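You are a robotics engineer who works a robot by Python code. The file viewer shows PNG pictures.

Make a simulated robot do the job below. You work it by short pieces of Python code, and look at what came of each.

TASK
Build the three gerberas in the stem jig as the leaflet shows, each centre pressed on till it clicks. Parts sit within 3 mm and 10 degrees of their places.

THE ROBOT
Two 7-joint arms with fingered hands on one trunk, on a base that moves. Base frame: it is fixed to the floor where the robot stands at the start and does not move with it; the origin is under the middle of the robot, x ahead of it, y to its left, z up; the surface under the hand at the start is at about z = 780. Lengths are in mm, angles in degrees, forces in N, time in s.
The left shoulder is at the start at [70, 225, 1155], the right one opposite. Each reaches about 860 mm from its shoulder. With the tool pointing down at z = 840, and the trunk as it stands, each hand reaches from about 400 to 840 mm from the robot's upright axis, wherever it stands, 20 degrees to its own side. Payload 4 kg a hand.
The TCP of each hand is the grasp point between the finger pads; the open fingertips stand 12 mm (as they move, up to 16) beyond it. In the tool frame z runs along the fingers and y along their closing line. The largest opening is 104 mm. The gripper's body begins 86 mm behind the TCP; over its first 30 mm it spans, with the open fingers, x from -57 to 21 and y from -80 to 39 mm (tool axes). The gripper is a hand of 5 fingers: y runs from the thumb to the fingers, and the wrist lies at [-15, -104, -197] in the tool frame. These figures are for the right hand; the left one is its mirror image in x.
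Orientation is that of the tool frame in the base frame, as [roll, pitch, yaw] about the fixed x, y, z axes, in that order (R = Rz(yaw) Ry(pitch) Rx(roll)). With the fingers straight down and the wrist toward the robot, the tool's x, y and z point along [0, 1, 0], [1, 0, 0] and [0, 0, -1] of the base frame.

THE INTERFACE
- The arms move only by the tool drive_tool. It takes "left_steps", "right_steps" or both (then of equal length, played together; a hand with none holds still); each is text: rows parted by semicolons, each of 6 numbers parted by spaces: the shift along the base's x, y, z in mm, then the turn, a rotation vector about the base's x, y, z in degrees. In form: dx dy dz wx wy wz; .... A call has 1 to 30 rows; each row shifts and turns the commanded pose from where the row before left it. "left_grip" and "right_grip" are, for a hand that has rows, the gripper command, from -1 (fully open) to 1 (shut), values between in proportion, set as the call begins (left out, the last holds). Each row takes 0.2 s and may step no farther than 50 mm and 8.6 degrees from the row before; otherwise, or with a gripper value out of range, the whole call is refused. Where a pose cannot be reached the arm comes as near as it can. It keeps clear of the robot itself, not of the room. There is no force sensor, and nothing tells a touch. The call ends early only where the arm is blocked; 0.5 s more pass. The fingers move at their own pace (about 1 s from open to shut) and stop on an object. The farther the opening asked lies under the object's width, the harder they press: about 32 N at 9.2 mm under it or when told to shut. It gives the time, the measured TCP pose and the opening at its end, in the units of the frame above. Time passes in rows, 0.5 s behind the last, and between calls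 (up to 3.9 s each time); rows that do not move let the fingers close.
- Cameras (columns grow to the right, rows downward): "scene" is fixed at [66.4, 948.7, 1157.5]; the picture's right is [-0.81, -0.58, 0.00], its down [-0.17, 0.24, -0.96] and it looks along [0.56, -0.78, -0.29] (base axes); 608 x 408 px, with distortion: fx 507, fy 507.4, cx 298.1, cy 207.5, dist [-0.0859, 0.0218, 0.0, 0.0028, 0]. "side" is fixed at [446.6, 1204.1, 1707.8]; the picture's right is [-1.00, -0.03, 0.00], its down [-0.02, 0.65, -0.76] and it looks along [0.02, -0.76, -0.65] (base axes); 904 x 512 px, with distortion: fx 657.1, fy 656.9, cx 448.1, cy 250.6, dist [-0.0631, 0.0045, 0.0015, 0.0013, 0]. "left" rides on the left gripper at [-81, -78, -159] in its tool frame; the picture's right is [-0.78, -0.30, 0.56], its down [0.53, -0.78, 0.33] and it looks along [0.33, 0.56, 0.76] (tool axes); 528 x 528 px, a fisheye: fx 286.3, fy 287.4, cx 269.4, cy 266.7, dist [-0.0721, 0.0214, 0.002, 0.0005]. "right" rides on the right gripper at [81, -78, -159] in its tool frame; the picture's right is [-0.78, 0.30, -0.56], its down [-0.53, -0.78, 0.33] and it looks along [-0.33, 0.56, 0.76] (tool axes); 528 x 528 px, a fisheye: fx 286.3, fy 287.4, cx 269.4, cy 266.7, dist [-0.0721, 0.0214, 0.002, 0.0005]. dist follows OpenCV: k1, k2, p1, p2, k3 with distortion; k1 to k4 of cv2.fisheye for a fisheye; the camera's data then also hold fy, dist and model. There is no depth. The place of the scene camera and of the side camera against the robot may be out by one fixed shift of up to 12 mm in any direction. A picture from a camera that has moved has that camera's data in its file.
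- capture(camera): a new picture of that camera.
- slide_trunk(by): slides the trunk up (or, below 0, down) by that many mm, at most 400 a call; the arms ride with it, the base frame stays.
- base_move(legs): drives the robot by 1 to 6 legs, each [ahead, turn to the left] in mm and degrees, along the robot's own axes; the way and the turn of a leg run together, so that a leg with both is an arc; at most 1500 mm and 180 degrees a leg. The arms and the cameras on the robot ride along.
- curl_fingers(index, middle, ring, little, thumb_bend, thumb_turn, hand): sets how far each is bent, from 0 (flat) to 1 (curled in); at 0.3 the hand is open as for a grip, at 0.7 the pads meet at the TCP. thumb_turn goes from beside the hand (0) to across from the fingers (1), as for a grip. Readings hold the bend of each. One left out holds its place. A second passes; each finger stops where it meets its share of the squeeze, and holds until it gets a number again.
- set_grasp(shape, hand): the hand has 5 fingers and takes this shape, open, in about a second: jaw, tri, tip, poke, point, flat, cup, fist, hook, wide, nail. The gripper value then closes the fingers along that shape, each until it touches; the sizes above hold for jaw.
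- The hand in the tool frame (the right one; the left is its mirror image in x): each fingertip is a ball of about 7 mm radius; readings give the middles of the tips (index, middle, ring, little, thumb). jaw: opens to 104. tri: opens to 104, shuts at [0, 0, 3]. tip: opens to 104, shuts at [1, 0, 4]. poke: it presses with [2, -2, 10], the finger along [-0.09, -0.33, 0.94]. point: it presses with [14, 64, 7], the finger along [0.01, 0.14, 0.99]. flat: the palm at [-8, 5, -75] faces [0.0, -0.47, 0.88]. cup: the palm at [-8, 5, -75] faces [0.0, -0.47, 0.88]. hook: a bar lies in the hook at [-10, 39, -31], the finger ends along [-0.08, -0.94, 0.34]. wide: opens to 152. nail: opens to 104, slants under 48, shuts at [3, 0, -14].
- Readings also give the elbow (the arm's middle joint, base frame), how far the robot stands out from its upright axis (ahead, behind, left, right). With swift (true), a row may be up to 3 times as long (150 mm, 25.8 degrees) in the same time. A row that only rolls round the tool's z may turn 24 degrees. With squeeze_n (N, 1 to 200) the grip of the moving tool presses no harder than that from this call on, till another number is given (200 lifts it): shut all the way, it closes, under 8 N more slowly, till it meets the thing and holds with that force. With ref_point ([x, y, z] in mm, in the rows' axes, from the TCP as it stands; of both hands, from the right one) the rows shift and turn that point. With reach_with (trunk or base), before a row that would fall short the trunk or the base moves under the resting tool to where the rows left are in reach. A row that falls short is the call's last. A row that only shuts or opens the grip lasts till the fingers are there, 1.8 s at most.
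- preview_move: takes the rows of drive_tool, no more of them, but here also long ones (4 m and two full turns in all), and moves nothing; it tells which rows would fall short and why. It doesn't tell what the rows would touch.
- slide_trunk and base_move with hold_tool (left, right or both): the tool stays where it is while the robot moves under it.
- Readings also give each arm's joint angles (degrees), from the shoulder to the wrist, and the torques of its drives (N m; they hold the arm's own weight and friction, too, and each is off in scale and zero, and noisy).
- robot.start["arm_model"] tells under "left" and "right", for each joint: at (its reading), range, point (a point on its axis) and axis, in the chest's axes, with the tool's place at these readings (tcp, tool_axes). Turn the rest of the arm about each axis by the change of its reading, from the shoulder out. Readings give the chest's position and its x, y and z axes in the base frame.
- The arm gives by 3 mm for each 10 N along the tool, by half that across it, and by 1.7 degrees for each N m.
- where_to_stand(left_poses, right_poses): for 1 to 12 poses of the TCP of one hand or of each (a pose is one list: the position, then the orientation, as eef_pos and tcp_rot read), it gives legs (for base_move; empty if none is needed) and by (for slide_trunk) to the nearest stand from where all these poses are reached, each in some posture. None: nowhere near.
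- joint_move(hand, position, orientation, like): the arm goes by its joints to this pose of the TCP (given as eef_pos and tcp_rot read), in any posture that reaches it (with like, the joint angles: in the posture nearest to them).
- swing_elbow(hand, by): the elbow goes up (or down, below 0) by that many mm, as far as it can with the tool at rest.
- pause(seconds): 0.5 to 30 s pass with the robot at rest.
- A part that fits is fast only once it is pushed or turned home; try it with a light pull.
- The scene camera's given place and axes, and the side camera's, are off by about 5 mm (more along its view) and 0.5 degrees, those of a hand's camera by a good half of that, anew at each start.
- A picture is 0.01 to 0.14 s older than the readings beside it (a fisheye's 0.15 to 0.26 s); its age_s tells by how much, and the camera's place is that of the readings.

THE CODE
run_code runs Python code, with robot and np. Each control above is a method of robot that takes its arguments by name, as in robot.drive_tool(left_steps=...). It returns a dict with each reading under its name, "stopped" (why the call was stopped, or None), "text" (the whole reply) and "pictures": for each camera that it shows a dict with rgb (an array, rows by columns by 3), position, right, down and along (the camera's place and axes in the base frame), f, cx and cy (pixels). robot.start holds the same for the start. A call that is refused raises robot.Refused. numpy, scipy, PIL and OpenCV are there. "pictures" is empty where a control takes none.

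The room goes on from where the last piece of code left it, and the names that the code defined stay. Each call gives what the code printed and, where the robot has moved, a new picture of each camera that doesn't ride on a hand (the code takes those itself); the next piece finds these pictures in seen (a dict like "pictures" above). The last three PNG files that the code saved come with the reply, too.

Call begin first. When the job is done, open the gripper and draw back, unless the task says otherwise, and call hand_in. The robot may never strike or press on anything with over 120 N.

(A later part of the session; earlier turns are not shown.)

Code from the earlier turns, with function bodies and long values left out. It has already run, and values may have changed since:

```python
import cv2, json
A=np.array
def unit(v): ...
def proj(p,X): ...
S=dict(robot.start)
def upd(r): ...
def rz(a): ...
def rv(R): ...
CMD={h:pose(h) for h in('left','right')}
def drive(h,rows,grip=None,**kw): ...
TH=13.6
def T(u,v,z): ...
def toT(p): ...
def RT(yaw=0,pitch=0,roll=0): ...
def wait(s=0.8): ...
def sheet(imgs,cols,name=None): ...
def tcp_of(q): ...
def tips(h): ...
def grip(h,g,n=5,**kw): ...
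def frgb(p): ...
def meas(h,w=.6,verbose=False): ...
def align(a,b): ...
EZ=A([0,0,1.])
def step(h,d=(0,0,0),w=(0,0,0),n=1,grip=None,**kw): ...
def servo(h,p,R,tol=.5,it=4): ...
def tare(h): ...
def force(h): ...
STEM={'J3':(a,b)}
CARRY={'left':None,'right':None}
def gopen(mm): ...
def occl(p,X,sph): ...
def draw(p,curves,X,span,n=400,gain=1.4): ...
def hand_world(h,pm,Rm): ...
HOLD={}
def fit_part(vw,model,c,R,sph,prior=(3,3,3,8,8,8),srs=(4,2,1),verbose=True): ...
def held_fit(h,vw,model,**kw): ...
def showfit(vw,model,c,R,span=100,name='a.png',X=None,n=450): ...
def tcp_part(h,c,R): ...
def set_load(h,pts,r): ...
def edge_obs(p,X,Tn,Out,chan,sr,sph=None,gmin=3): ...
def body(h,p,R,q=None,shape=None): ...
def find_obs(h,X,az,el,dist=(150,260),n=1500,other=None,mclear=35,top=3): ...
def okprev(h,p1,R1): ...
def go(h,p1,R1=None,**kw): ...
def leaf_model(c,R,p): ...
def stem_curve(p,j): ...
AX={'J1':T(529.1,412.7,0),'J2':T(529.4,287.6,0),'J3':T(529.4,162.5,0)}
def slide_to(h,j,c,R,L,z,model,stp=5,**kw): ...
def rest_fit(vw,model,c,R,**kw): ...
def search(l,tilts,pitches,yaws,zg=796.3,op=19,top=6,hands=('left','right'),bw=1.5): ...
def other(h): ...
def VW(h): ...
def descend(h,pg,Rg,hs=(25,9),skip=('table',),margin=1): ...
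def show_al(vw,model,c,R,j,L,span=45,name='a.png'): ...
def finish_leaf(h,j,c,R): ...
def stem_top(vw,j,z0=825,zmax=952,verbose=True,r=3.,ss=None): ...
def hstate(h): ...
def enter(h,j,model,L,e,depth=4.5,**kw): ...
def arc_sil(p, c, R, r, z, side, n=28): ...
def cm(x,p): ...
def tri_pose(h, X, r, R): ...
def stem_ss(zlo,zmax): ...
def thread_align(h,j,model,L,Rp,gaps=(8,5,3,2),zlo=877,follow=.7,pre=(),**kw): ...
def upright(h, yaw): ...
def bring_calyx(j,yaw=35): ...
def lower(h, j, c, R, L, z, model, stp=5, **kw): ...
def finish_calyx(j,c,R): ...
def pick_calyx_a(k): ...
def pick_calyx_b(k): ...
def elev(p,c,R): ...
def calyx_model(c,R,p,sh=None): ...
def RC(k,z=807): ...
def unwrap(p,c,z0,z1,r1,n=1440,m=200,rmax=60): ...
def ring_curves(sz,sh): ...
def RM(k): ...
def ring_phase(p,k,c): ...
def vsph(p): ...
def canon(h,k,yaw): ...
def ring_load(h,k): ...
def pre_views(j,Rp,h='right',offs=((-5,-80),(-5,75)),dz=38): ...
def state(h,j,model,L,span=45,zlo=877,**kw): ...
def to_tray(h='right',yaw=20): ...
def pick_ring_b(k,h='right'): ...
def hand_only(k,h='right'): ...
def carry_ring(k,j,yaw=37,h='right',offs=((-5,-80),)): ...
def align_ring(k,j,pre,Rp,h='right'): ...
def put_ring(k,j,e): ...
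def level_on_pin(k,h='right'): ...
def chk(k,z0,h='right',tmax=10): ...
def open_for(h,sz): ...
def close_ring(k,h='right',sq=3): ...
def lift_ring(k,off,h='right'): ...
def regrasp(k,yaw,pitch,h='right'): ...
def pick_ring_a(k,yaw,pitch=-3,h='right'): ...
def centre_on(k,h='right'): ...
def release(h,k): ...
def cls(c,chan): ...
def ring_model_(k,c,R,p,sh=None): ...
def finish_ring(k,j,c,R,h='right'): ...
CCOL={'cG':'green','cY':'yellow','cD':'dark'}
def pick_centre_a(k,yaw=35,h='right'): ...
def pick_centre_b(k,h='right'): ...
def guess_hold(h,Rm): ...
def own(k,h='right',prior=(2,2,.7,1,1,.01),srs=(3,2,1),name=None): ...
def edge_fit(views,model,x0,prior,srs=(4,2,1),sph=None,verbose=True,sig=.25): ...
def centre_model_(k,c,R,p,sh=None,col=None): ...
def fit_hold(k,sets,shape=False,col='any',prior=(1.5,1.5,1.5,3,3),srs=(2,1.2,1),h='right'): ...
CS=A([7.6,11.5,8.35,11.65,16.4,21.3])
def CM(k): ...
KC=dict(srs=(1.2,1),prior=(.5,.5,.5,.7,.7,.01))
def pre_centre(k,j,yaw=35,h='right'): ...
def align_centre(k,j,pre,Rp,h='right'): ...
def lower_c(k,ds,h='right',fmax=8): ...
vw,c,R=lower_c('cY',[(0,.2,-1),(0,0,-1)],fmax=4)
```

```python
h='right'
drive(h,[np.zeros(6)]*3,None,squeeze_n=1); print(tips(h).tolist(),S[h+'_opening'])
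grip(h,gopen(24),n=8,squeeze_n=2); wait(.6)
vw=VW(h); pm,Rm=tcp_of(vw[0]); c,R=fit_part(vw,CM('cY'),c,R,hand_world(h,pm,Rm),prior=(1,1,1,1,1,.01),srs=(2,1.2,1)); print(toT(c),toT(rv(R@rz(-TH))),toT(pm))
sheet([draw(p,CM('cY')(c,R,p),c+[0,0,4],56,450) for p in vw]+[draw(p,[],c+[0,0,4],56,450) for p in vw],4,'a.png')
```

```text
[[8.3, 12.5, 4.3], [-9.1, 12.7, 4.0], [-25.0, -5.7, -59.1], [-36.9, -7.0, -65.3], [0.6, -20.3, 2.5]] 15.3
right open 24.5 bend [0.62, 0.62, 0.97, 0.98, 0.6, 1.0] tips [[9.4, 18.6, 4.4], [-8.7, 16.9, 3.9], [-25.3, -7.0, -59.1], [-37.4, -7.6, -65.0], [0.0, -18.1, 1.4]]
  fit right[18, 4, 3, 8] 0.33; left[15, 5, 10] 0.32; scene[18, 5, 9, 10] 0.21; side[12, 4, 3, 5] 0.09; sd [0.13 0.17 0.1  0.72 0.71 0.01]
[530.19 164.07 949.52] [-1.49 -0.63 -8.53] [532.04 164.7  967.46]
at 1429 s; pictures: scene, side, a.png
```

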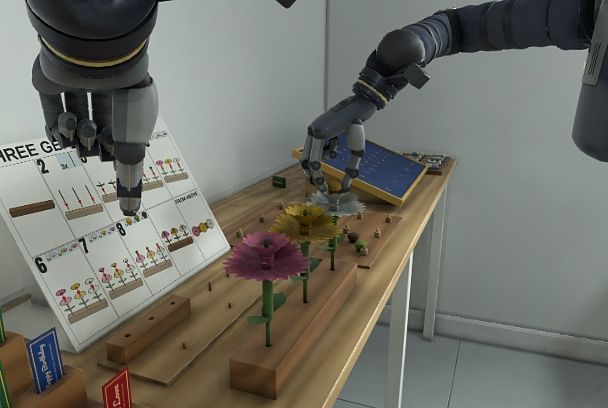

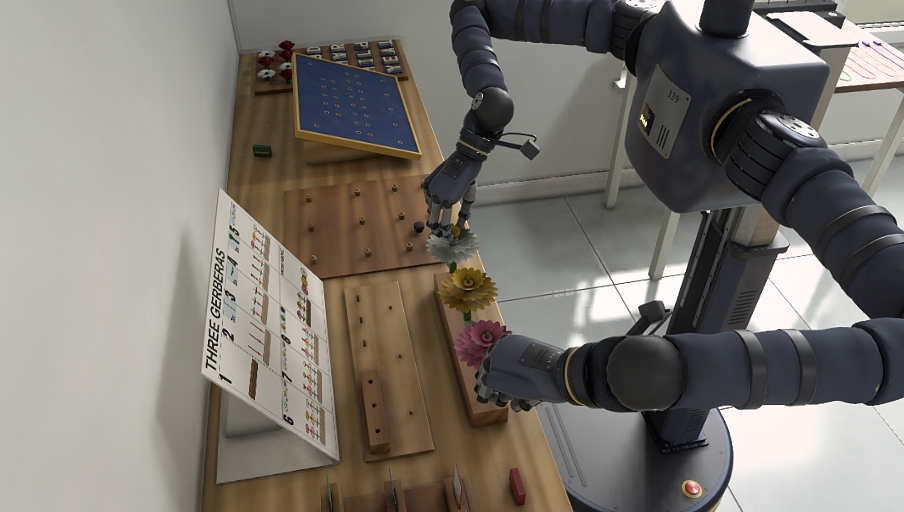

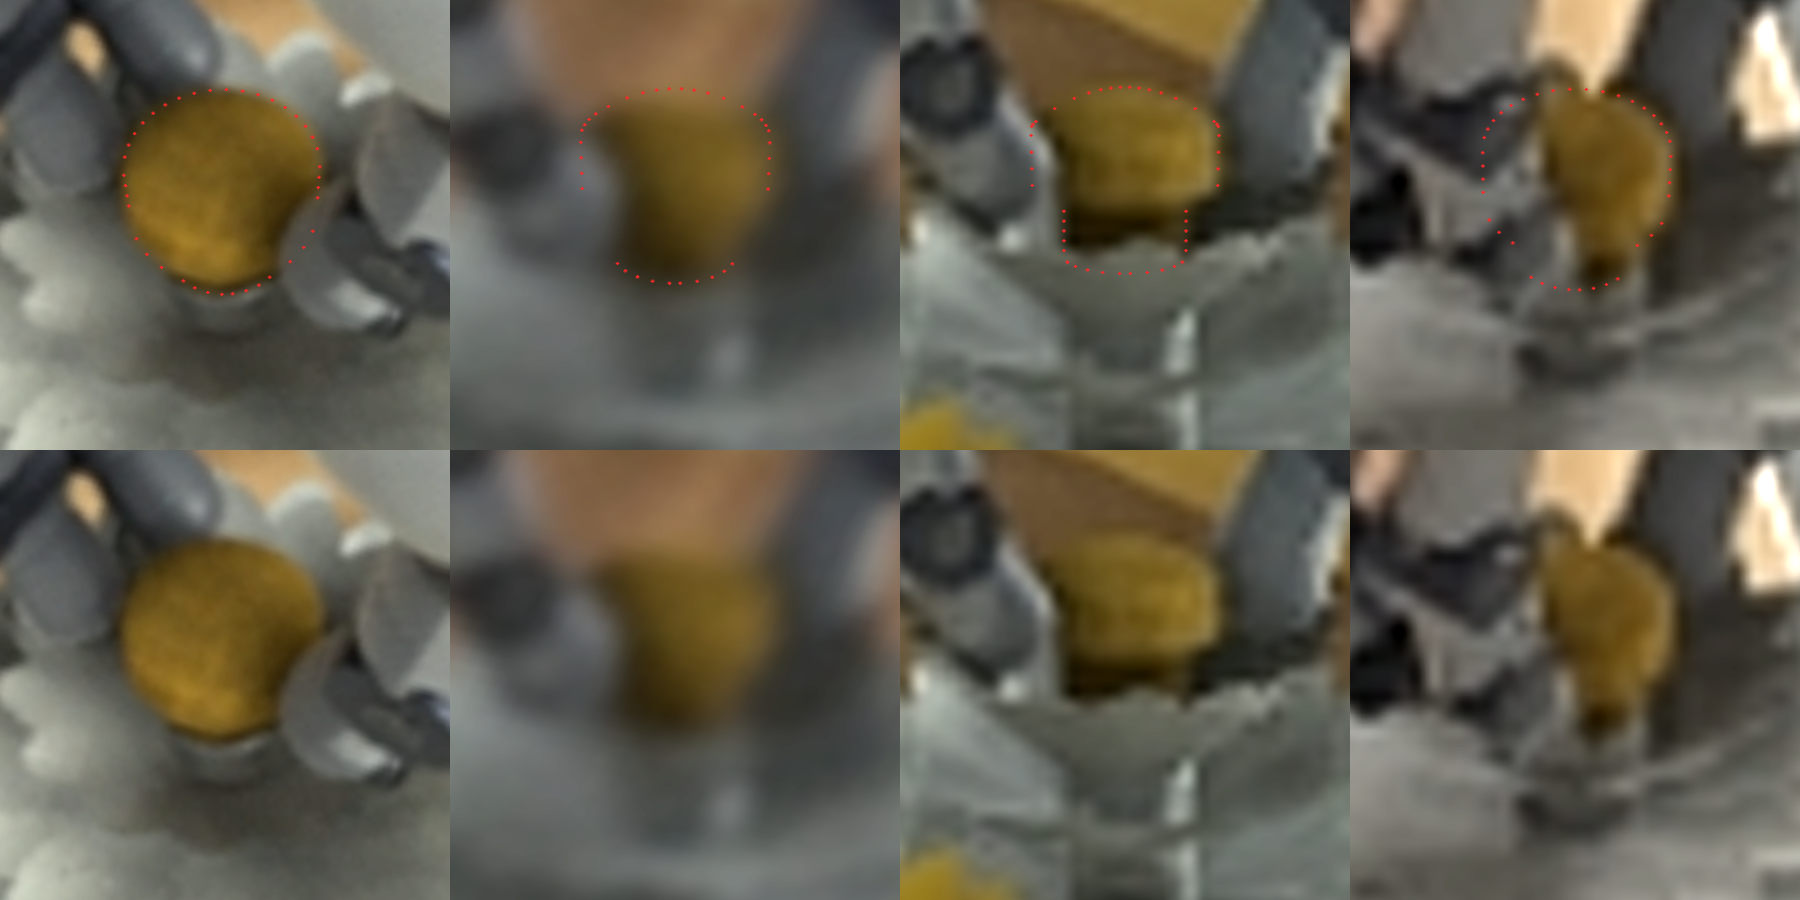

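```python
Rm=CMD[h][1]
step(h,Rm@A([0,-2,0])+[0,0,.5],n=2); step(h,[0,0,8],n=4); step(h,[0,0,22],n=4); CARRY[h]=None; wait(.7)
vw=VW(h); pm,Rm=tcp_of(vw[0]); c,R=fit_part(vw,CM('cY'),c,R,hand_world(h,pm,Rm),prior=(1,1,1,1,1,.01),srs=(2,1.2,1)); print(toT(c),toT(rv(R@rz(-TH))),toT(pm))
sheet([draw(p,CM('cY')(c,R,p),c+[0,0,4],56,450) for p in vw]+[draw(p,[],c+[0,0,4],56,450) for p in vw],4,'a.png')
```

```text
fit right[13, 5, 5] 0.44; left[17, 8, 10] 0.13; scene[18, 8, 9, 10] 0.15; side[9, 6, 5, 8] 0.43; sd [0.18 0.23 0.11 0.82 0.78 0.01]
[530.24 163.74 951.06] [-2.14 -0.27 -8.52] [529.73 163.89 998.58]
at 1434 s; pictures: scene, side, a.png
```

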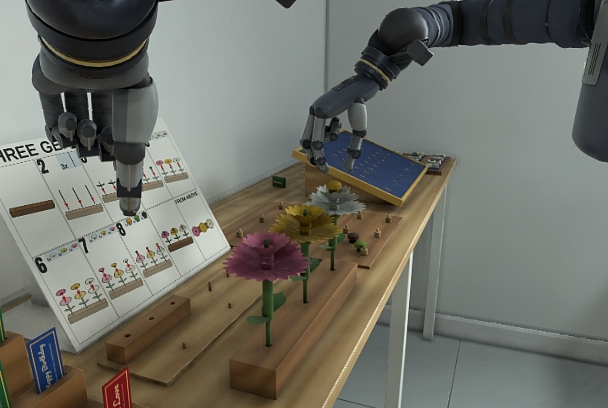

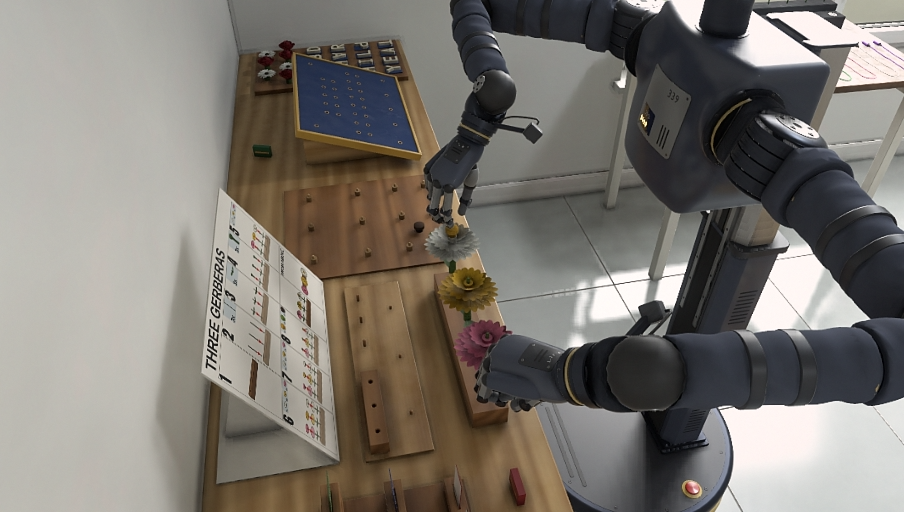

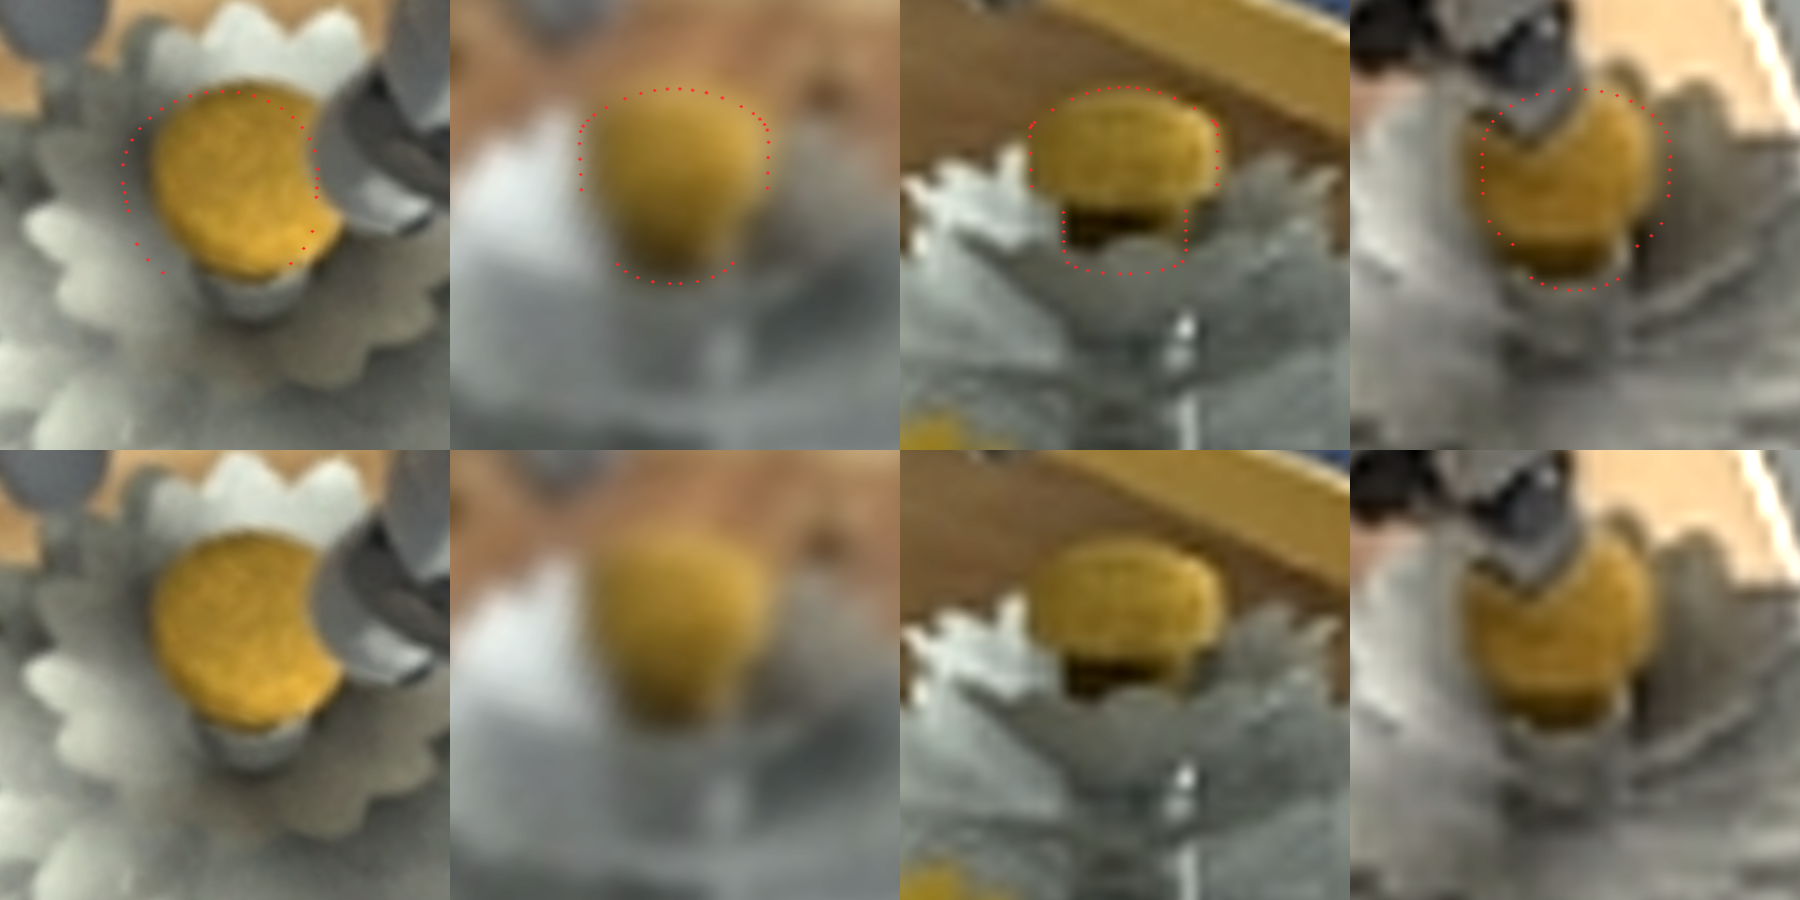

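```python
CC=lambda k:(lambda c,R,p:centre_model_(k,c,R,p,None,CCOL[k]))
def lean_R(j,c):
    a=unit(c-(AX[j]+[0,0,791])); return align(EZ,a)@rz(TH)
def rest_centre(k,j,vw,c0=None,show=True,name='a.png',wide=True):
    c=AX[j]+[0,0,949.3] if c0 is None else c0
    sph=hand_world(vw[0]['cam'],*tcp_of(vw[0])) if vw[0]['cam'] in('left','right') else None
    if wide:
        x,O=edge_fit(vw,lambda x,p:CC(k)(c+x,lean_R(j,c+x),p),np.zeros(3),A([5,5,1.5]),(6,4,2.5,1.5),sph,False); c=c+x
    x,O=edge_fit(vw,lambda x,p:CM(k)(c+x,lean_R(j,c+x),p),np.zeros(3),A([1,1,1.]),(1.5,1,1),sph,True); c=c+x; R=lean_R(j,c)
    print('  centre',k,toT(c),'off axis',toT(c-AX[j])[:2])
    if show: sheet([draw(p,CM(k)(c,R,p),c+[0,0,6],56,450,gain=1.2) for p in vw]+[draw(p,[],c+[0,0,6],56,450,gain=1.2) for p in vw],len(vw),name)
    return c,R
c,R=rest_centre('cY','J3',vw,c0=T(531,165,949.5))
```

```text
fit right[13, 4, 6] 0.19; left[16, 7, 9] 0.80; scene[18, 8, 9, 9] 0.23; side[12, 8, 5, 8] 0.44; sd [0.09 0.08 0.11]
  centre cY [533.46 159.86 947.25] off axis [ 4.06 -2.64]
at 1434 s; pictures: a.png
```

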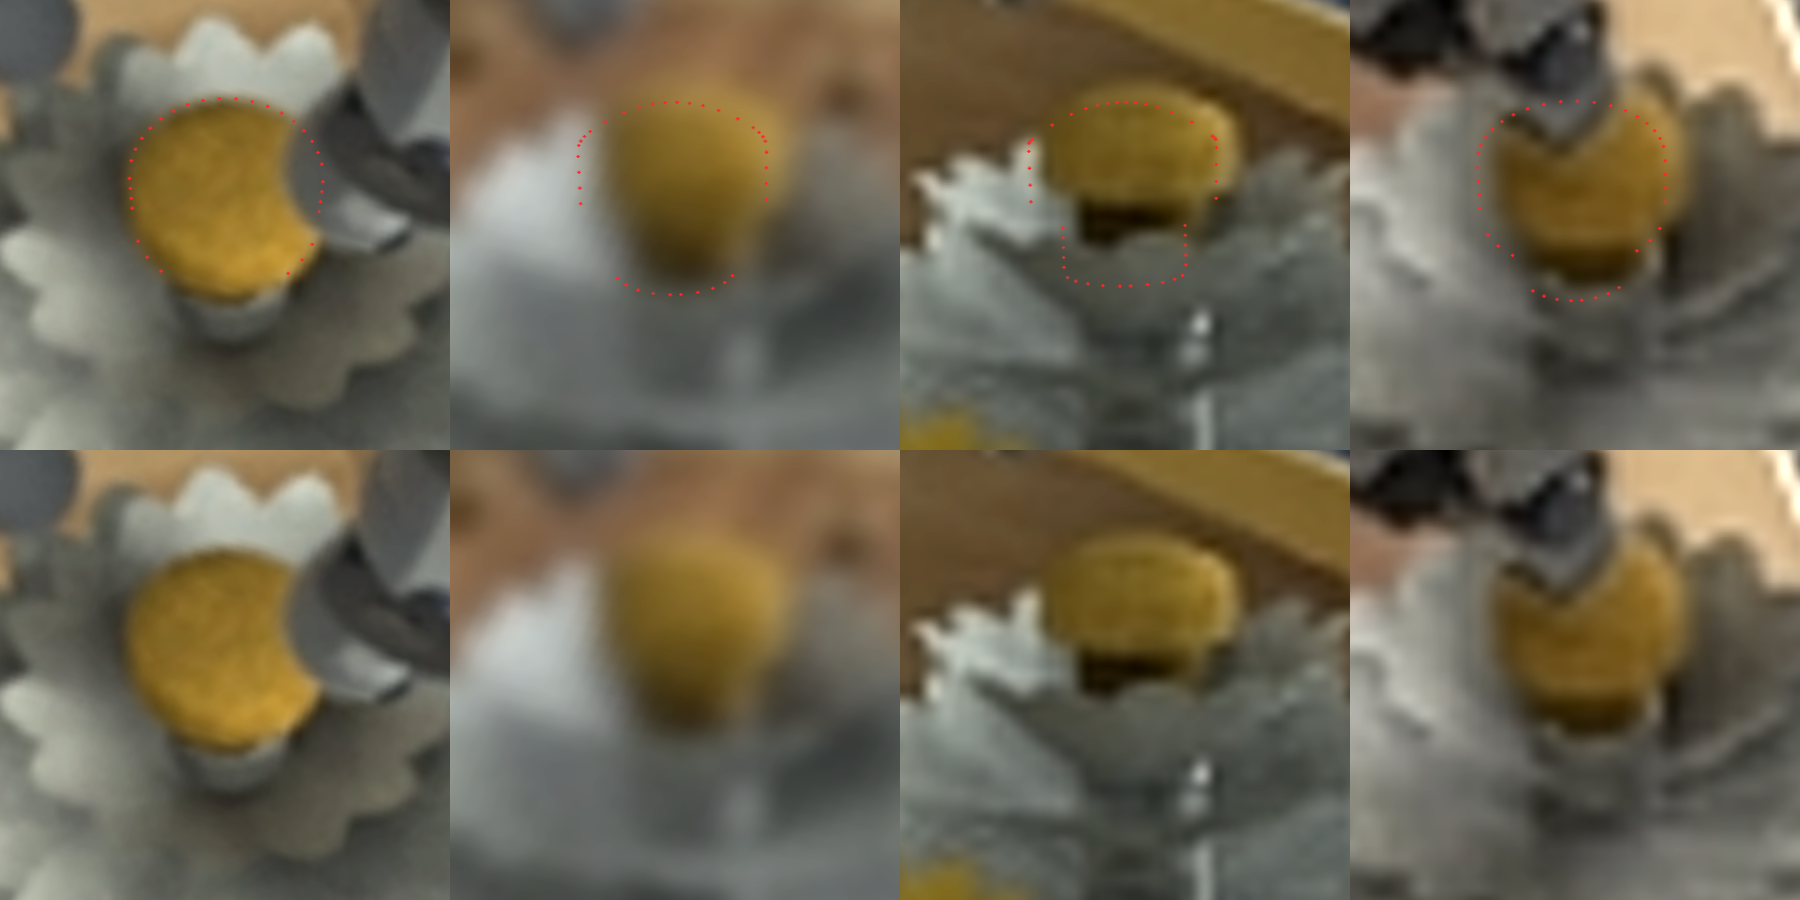

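```python
def grid_centre(k,j,vw,c,sph,ru=8,zs=np.arange(-2,2.1,.5)):
    g=np.arange(-ru,ru+.1,.5); G=np.stack(np.meshgrid(g,g,zs,indexing='ij'),-1).reshape(-1,3); tot=np.zeros(len(G))
    for p in vw:
        cs=CM(k)(c,lean_R(j,c),p); X=np.vstack([q[0] for q in cs]); Tn=np.vstack([q[1] for q in cs]); Out=np.vstack([q[2] for q in cs])
        ok=~occl(p,X,sph); X,Tn,Out=X[ok],Tn[ok],Out[ok]
        if len(X)<5: continue
        uv=proj(p,X); t2=proj(p,X+.3*Tn)-uv; t2/=np.linalg.norm(t2,axis=1)[:,None]+1e-9; n2=np.c_[-t2[:,1],t2[:,0]]; n2*=np.sign(((proj(p,X+.3*Out)-uv)*n2).sum(1))[:,None]
        sh=proj(p,c+G)-proj(p,c); im=frgb(p); d=1.0
        def smp(s):
            m=(uv[None]+sh[:,None]+s*n2[None]).astype(np.float32); return np.concatenate([cv2.remap(im,m[i:i+20000,:,0],m[i:i+20000,:,1],cv2.INTER_LINEAR) for i in range(0,len(m),20000)])
        a,b=smp(-d),smp(d); ai,bo=smp(-1.8),smp(1.8)
        sc=np.sqrt(np.linalg.norm(a-b,axis=2))*(.25+np.clip(cls(ai,CCOL[k]),0,1))*(1.25-np.clip(cls(bo,CCOL[k]),0,1)*.7)
        tot+=sc.mean(1)
    return c+G[tot.argmax()]
def rest_centre(k,j,vw,c0=None,show=True,name='a.png',wide=True):
    c=AX[j]+[0,0,949.3] if c0 is None else c0
    sph=hand_world(vw[0]['cam'],*tcp_of(vw[0])) if vw[0]['cam'] in('left','right') else None
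    if wide: c=grid_centre(k,j,vw,c,sph); print('  grid',toT(c))
    x,O=edge_fit(vw,lambda x,p:CM(k)(c+x,lean_R(j,c+x),p),np.zeros(3),A([1,1,1.]),(1.2,1,1),sph,True); c=c+x; R=lean_R(j,c)
    print('  centre',k,toT(c),'off axis',toT(c-AX[j])[:2])
    if show: sheet([draw(p,CM(k)(c,R,p),c+[0,0,6],56,450,gain=1.2) for p in vw]+[draw(p,[],c+[0,0,6],56,450,gain=1.2) for p in vw],len(vw),name)
    return c,R
c,R=rest_centre('cY','J3',vw)
```

```text
  grid [531.85 159.85 949.3 ]
  fit right[13, 5, 6] 0.19; left[15, 8, 9] 0.32; scene[18, 8, 9, 10] 0.12; side[10, 8, 6, 8] 0.18; sd [0.07 0.07 0.09]
  centre cY [531.61 160.13 949.96] off axis [ 2.21 -2.37]
at 1434 s; pictures: a.png
```

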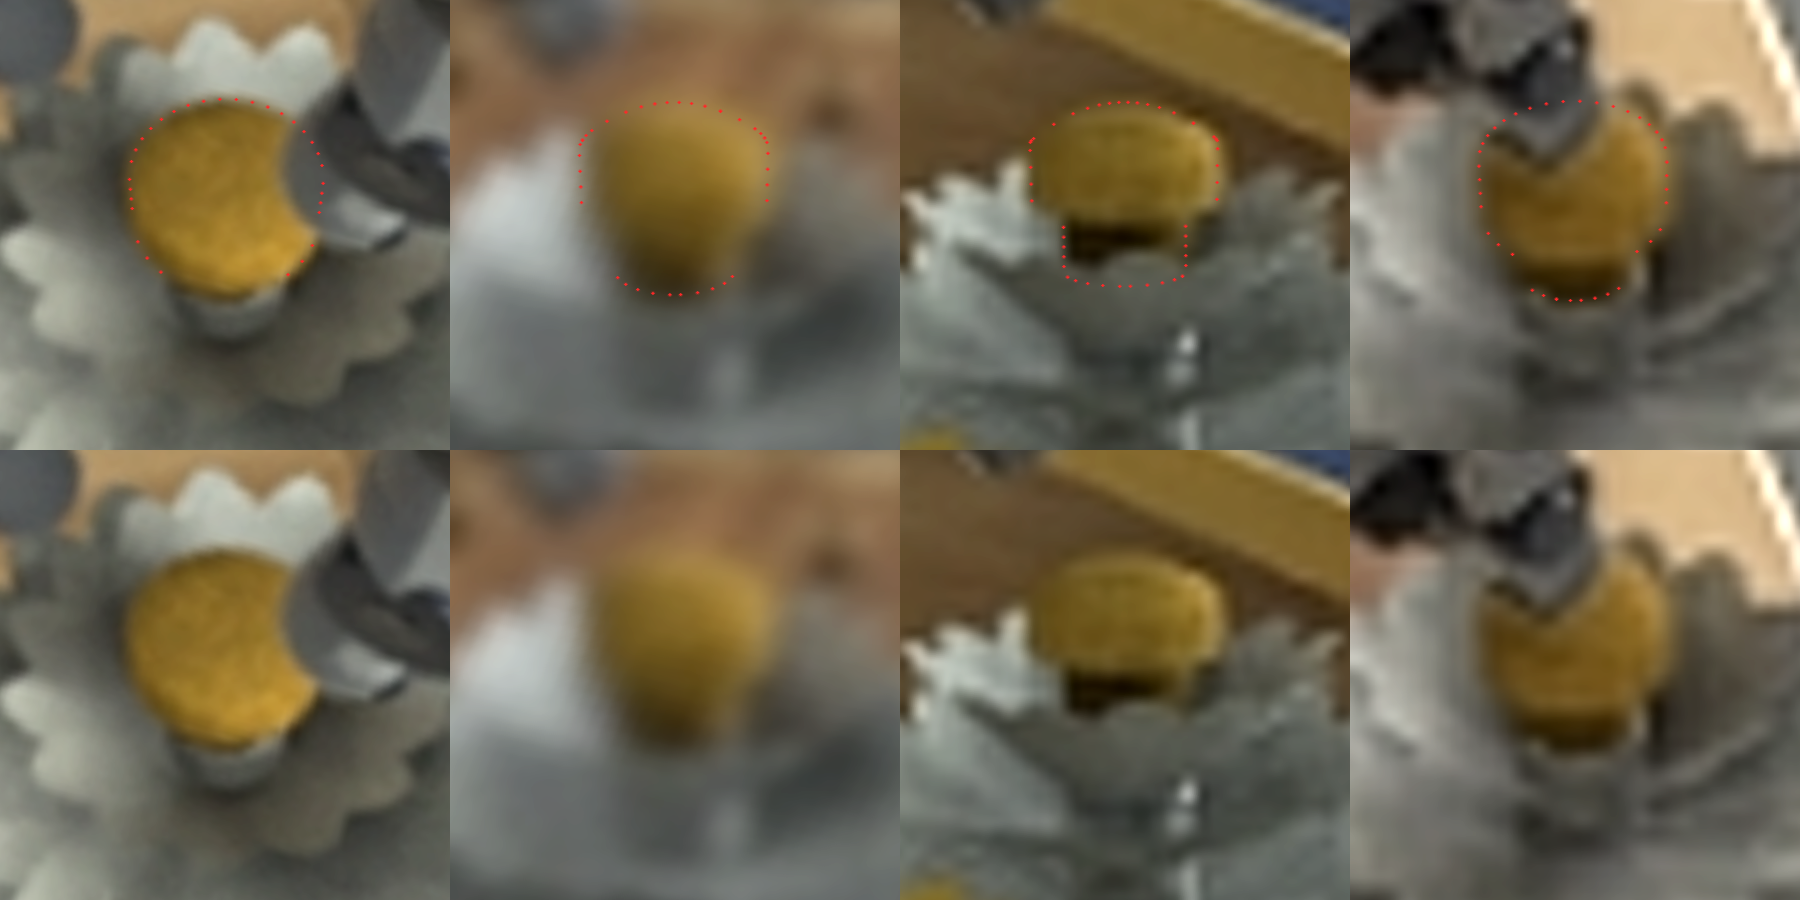

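```python
h='right'
go(h,AX['J3']+[0,0,1040],RT(35),step=15,skip=('stem3',))
upd(robot.set_grasp(shape='poke',hand=h)); drive(h,[np.zeros(6)]*2,None,squeeze_n=200); print(tips(h).tolist(),S[h+'_bend'])
ball=tips(h)[0]
apex=c+R[:,2]*CS[5]
def poke_pose(X,Rg): return X+[0,0,7]-Rg@ball
pg=poke_pose(apex,RT(35))
go(h,pg+[0,0,14],RT(35),step=10,margin=4,skip=('stem3',)); servo(h,pg+[0,0,14],RT(35),tol=.6,it=2)
vw=VW(h); c,R=rest_centre('cY','J3',vw,c0=c,wide=False); print(tips(h).tolist())
```

```text
right [ 529.25  162.51 1039.3 ] clear ((38.8, 'rWs', 'idx2'), (236.5, 'rWs', 'fore'), 371, np.float64(0.0)) fore now (246.6, 'rWs') q [ 93.  39. -93. 125.  61. -66.  58.] elb [ 404. -218. 1249.] open 22.0
[[1.6, 0.6, 2.9], [-9.1, -4.3, -47.3], [-25.3, -7.0, -54.6], [-37.1, -8.7, -60.9], [7.2, -3.3, -40.8]] [0.71, 0.93, 0.95, 0.96, 1.0, 1.0]
right [532.56 157.9  994.4 ] clear ((25.2, 'rWs', 'idx2'), (203.9, 'rWs', 'fore'), 375, np.float64(0.0)) fore now (204.2, 'rWs') q [ 88.  39. -97. 124.  53. -62.  59.] elb [ 406. -220. 1226.] open 0.0
  servo [-0.88  0.3   0.55] [ 0.18 -0.03 -0.09] 31
  servo [ 0.32 -0.48 -0.68] [ 0.16 -0.02 -0.11] 30
  fit right[10, 8, 6] 0.26; left[18, 8, 10, 8] 0.40; scene[18, 8, 9, 10] 0.15; side[17, 8, 6, 8] 0.26; sd [0.08 0.06 0.09]
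  centre cY [531.56 160.02 949.9 ] off axis [ 2.16 -2.48]
[[2.1, -0.4, 3.3], [-9.1, -4.3, -47.3], [-25.3, -7.0, -54.6], [-37.1, -8.7, -60.9], [7.2, -3.3, -40.8]]
at 1441 s; pictures: scene, side, a.png
```

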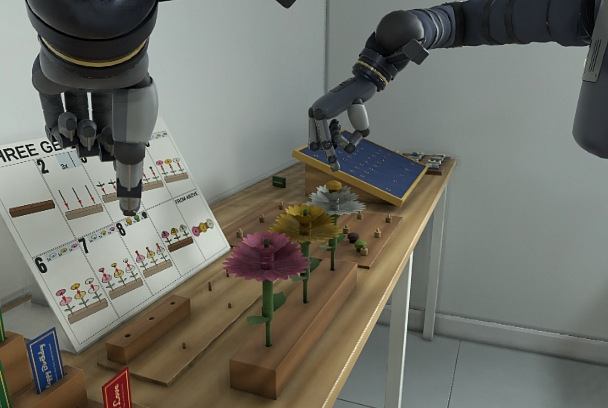

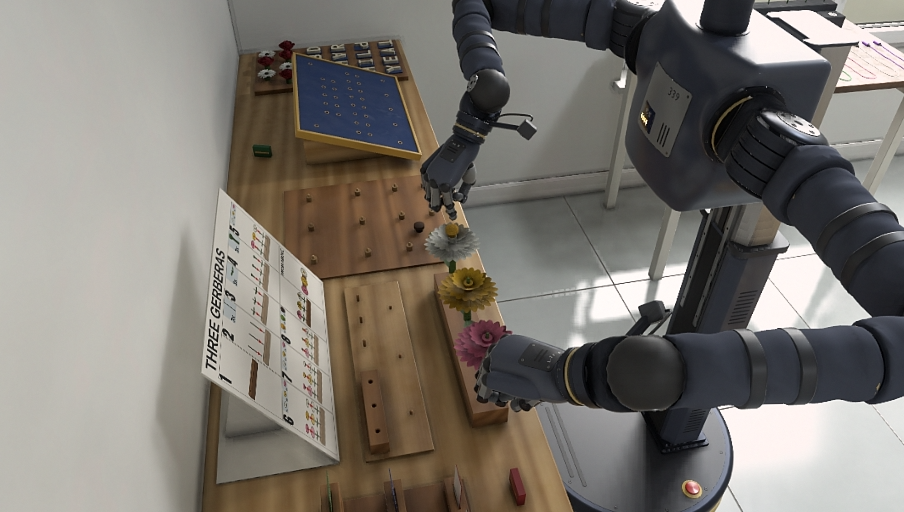

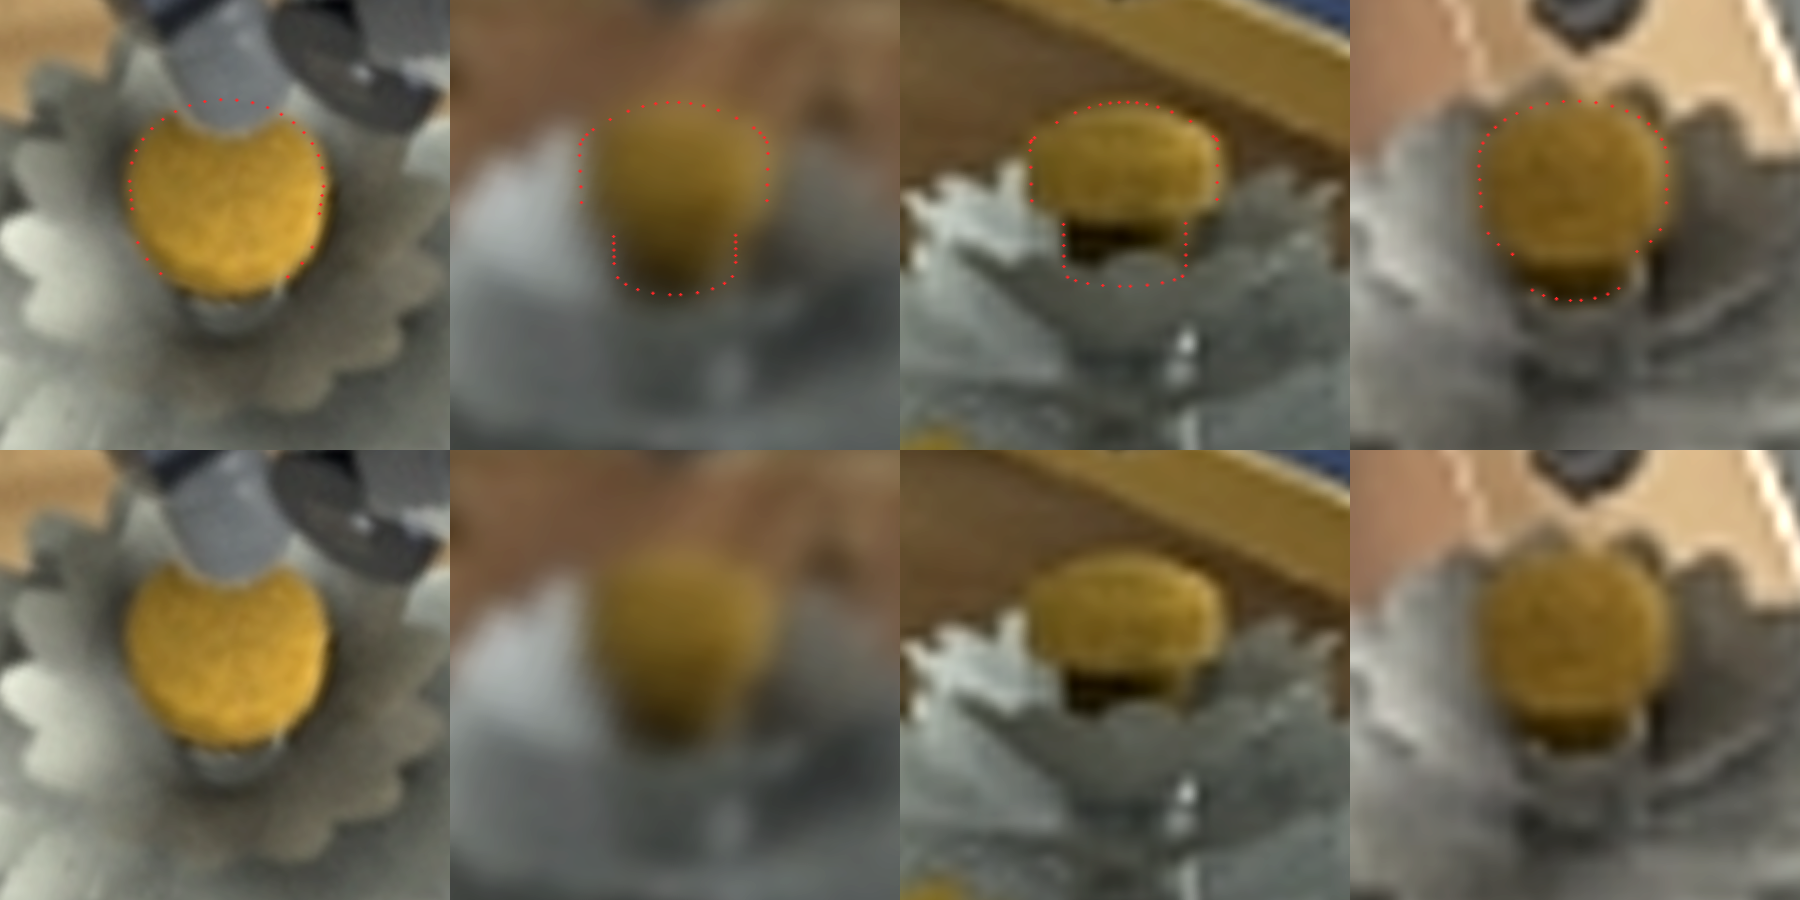

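```python
ball=A([2.0,0,3.1])
def ball_curve(p,X,r=7):
    v=unit(X-p['position']); e1=unit(np.cross(v,EZ)); e2=np.cross(v,e1); t=np.linspace(0,2*np.pi,30,endpoint=False)
    return (X+r*(np.cos(t)[:,None]*e1+np.sin(t)[:,None]*e2),)
def press_state(k,j,c,show=True,name='a.png',h='right',wide=False):
    F=force(h); vw=VW(h); pm,Rm=tcp_of(vw[0]); b=pm+Rm@tips(h)[0]; sph=hand_world(h,pm,Rm)
    if wide: c=grid_centre(k,j,vw,c,sph,ru=4)
    x,O=edge_fit(vw,lambda x,p:CM(k)(c+x,lean_R(j,c+x),p),np.zeros(3),A([1,1,1.]),(1.6,1,1),sph,False); c=c+x; R=lean_R(j,c); apex=c+R[:,2]*CS[5]
    print('  F',F,'centre',toT(c),'off axis',toT(c-AX[j])[:2],'ball-apex',toT(b-apex),'cmd-meas',toT(CMD[h][0]-pm),'tip',tips(h)[0])
    if show: sheet([draw(p,CM(k)(c,R,p)+[ball_curve(p,b)],c+[0,0,14],64,450,gain=1.2) for p in vw]+[draw(p,[],c+[0,0,14],64,450,gain=1.2) for p in vw],len(vw),name)
    return vw,c,b,apex,F
q,pm,Rm=meas(h); apex=c+R[:,2]*CS[5]
step(h,apex+[0,0,7+5]-(pm+Rm@ball),n=3); wait(.5); tare(h)
vw,c,b,apex,F=press_state('cY','J3',c)
```

```text
F [0. 0. 0.] centre [531.43 160.45 950.01] off axis [ 2.03 -2.05] ball-apex [-0.28 -0.86 12.47] cmd-meas [-0.37 -0.1  -1.27] tip [ 2.1 -0.4  3.3]
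at 1443 s; pictures: scene, side, a.png
```

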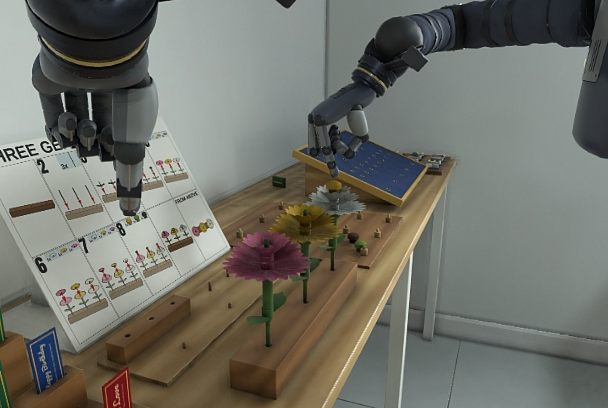

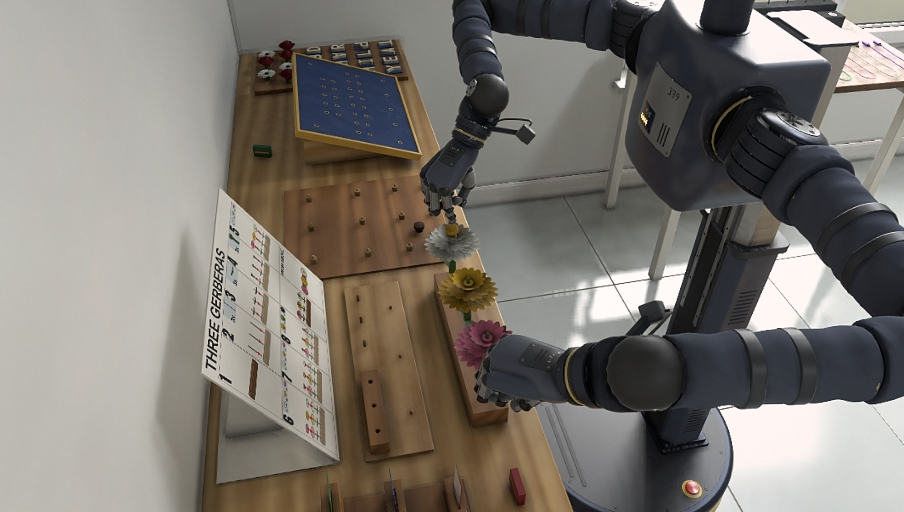

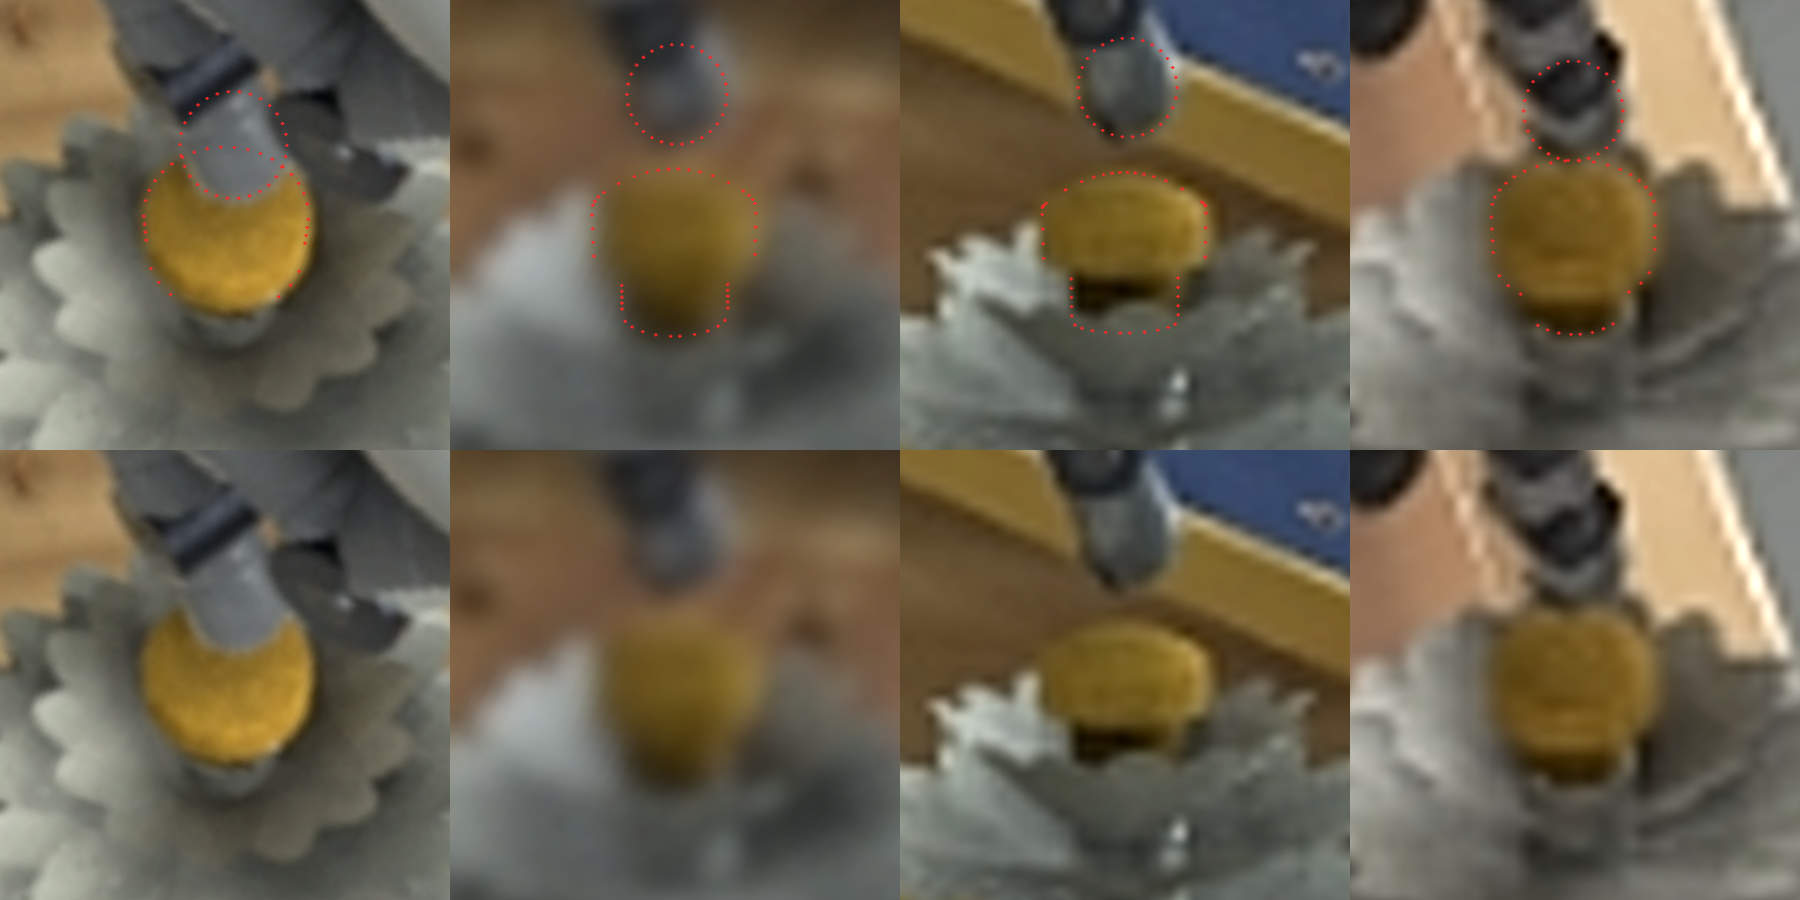

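```python
step(h,T(.1,.5,-4),n=3); wait(.5); vw,c,b,apex,F=press_state('cY','J3',c,show=False); tare(h)
for i in range(3):
    step(h,T(0,0,-1.4),n=2); wait(.5); vw,c,b,apex,F=press_state('cY','J3',c)
    if F[2]>3: break
```

```text
Traceback (most recent call last):
  File "code63", line 3, in VW
    def VW(h): return views(h,(other(h),'scene','side'))
                      ~~~~~^^^^^^^^^^^^^^^^^^^^^^^^^^^^^
  File "code27", line 15, in views
    out.append(loc(cap(c),verbose=False) if c in HM else fix(cap(c)))
               ~~~^^^^^^^^^^^^^^^^^^^^^^
  File "code20", line 11, in loc
    q=fix(p,dp=dp); obs=[(n,match(q,n,sr)) for n in names]; obs=[o for o in obs if o[1] is not None]
                            ~~~~~^^^^^^^^
  File "code19", line 43, in match
    t,e1,e2,half,res,thr=FT[n]; X=F[n]
                                  ~^^^
IndexError: only integers, slices (`:`), ellipsis (`...`), numpy.newaxis (`None`) and integer or boolean arrays are valid indices
at 1445 s; pictures: scene, side
```

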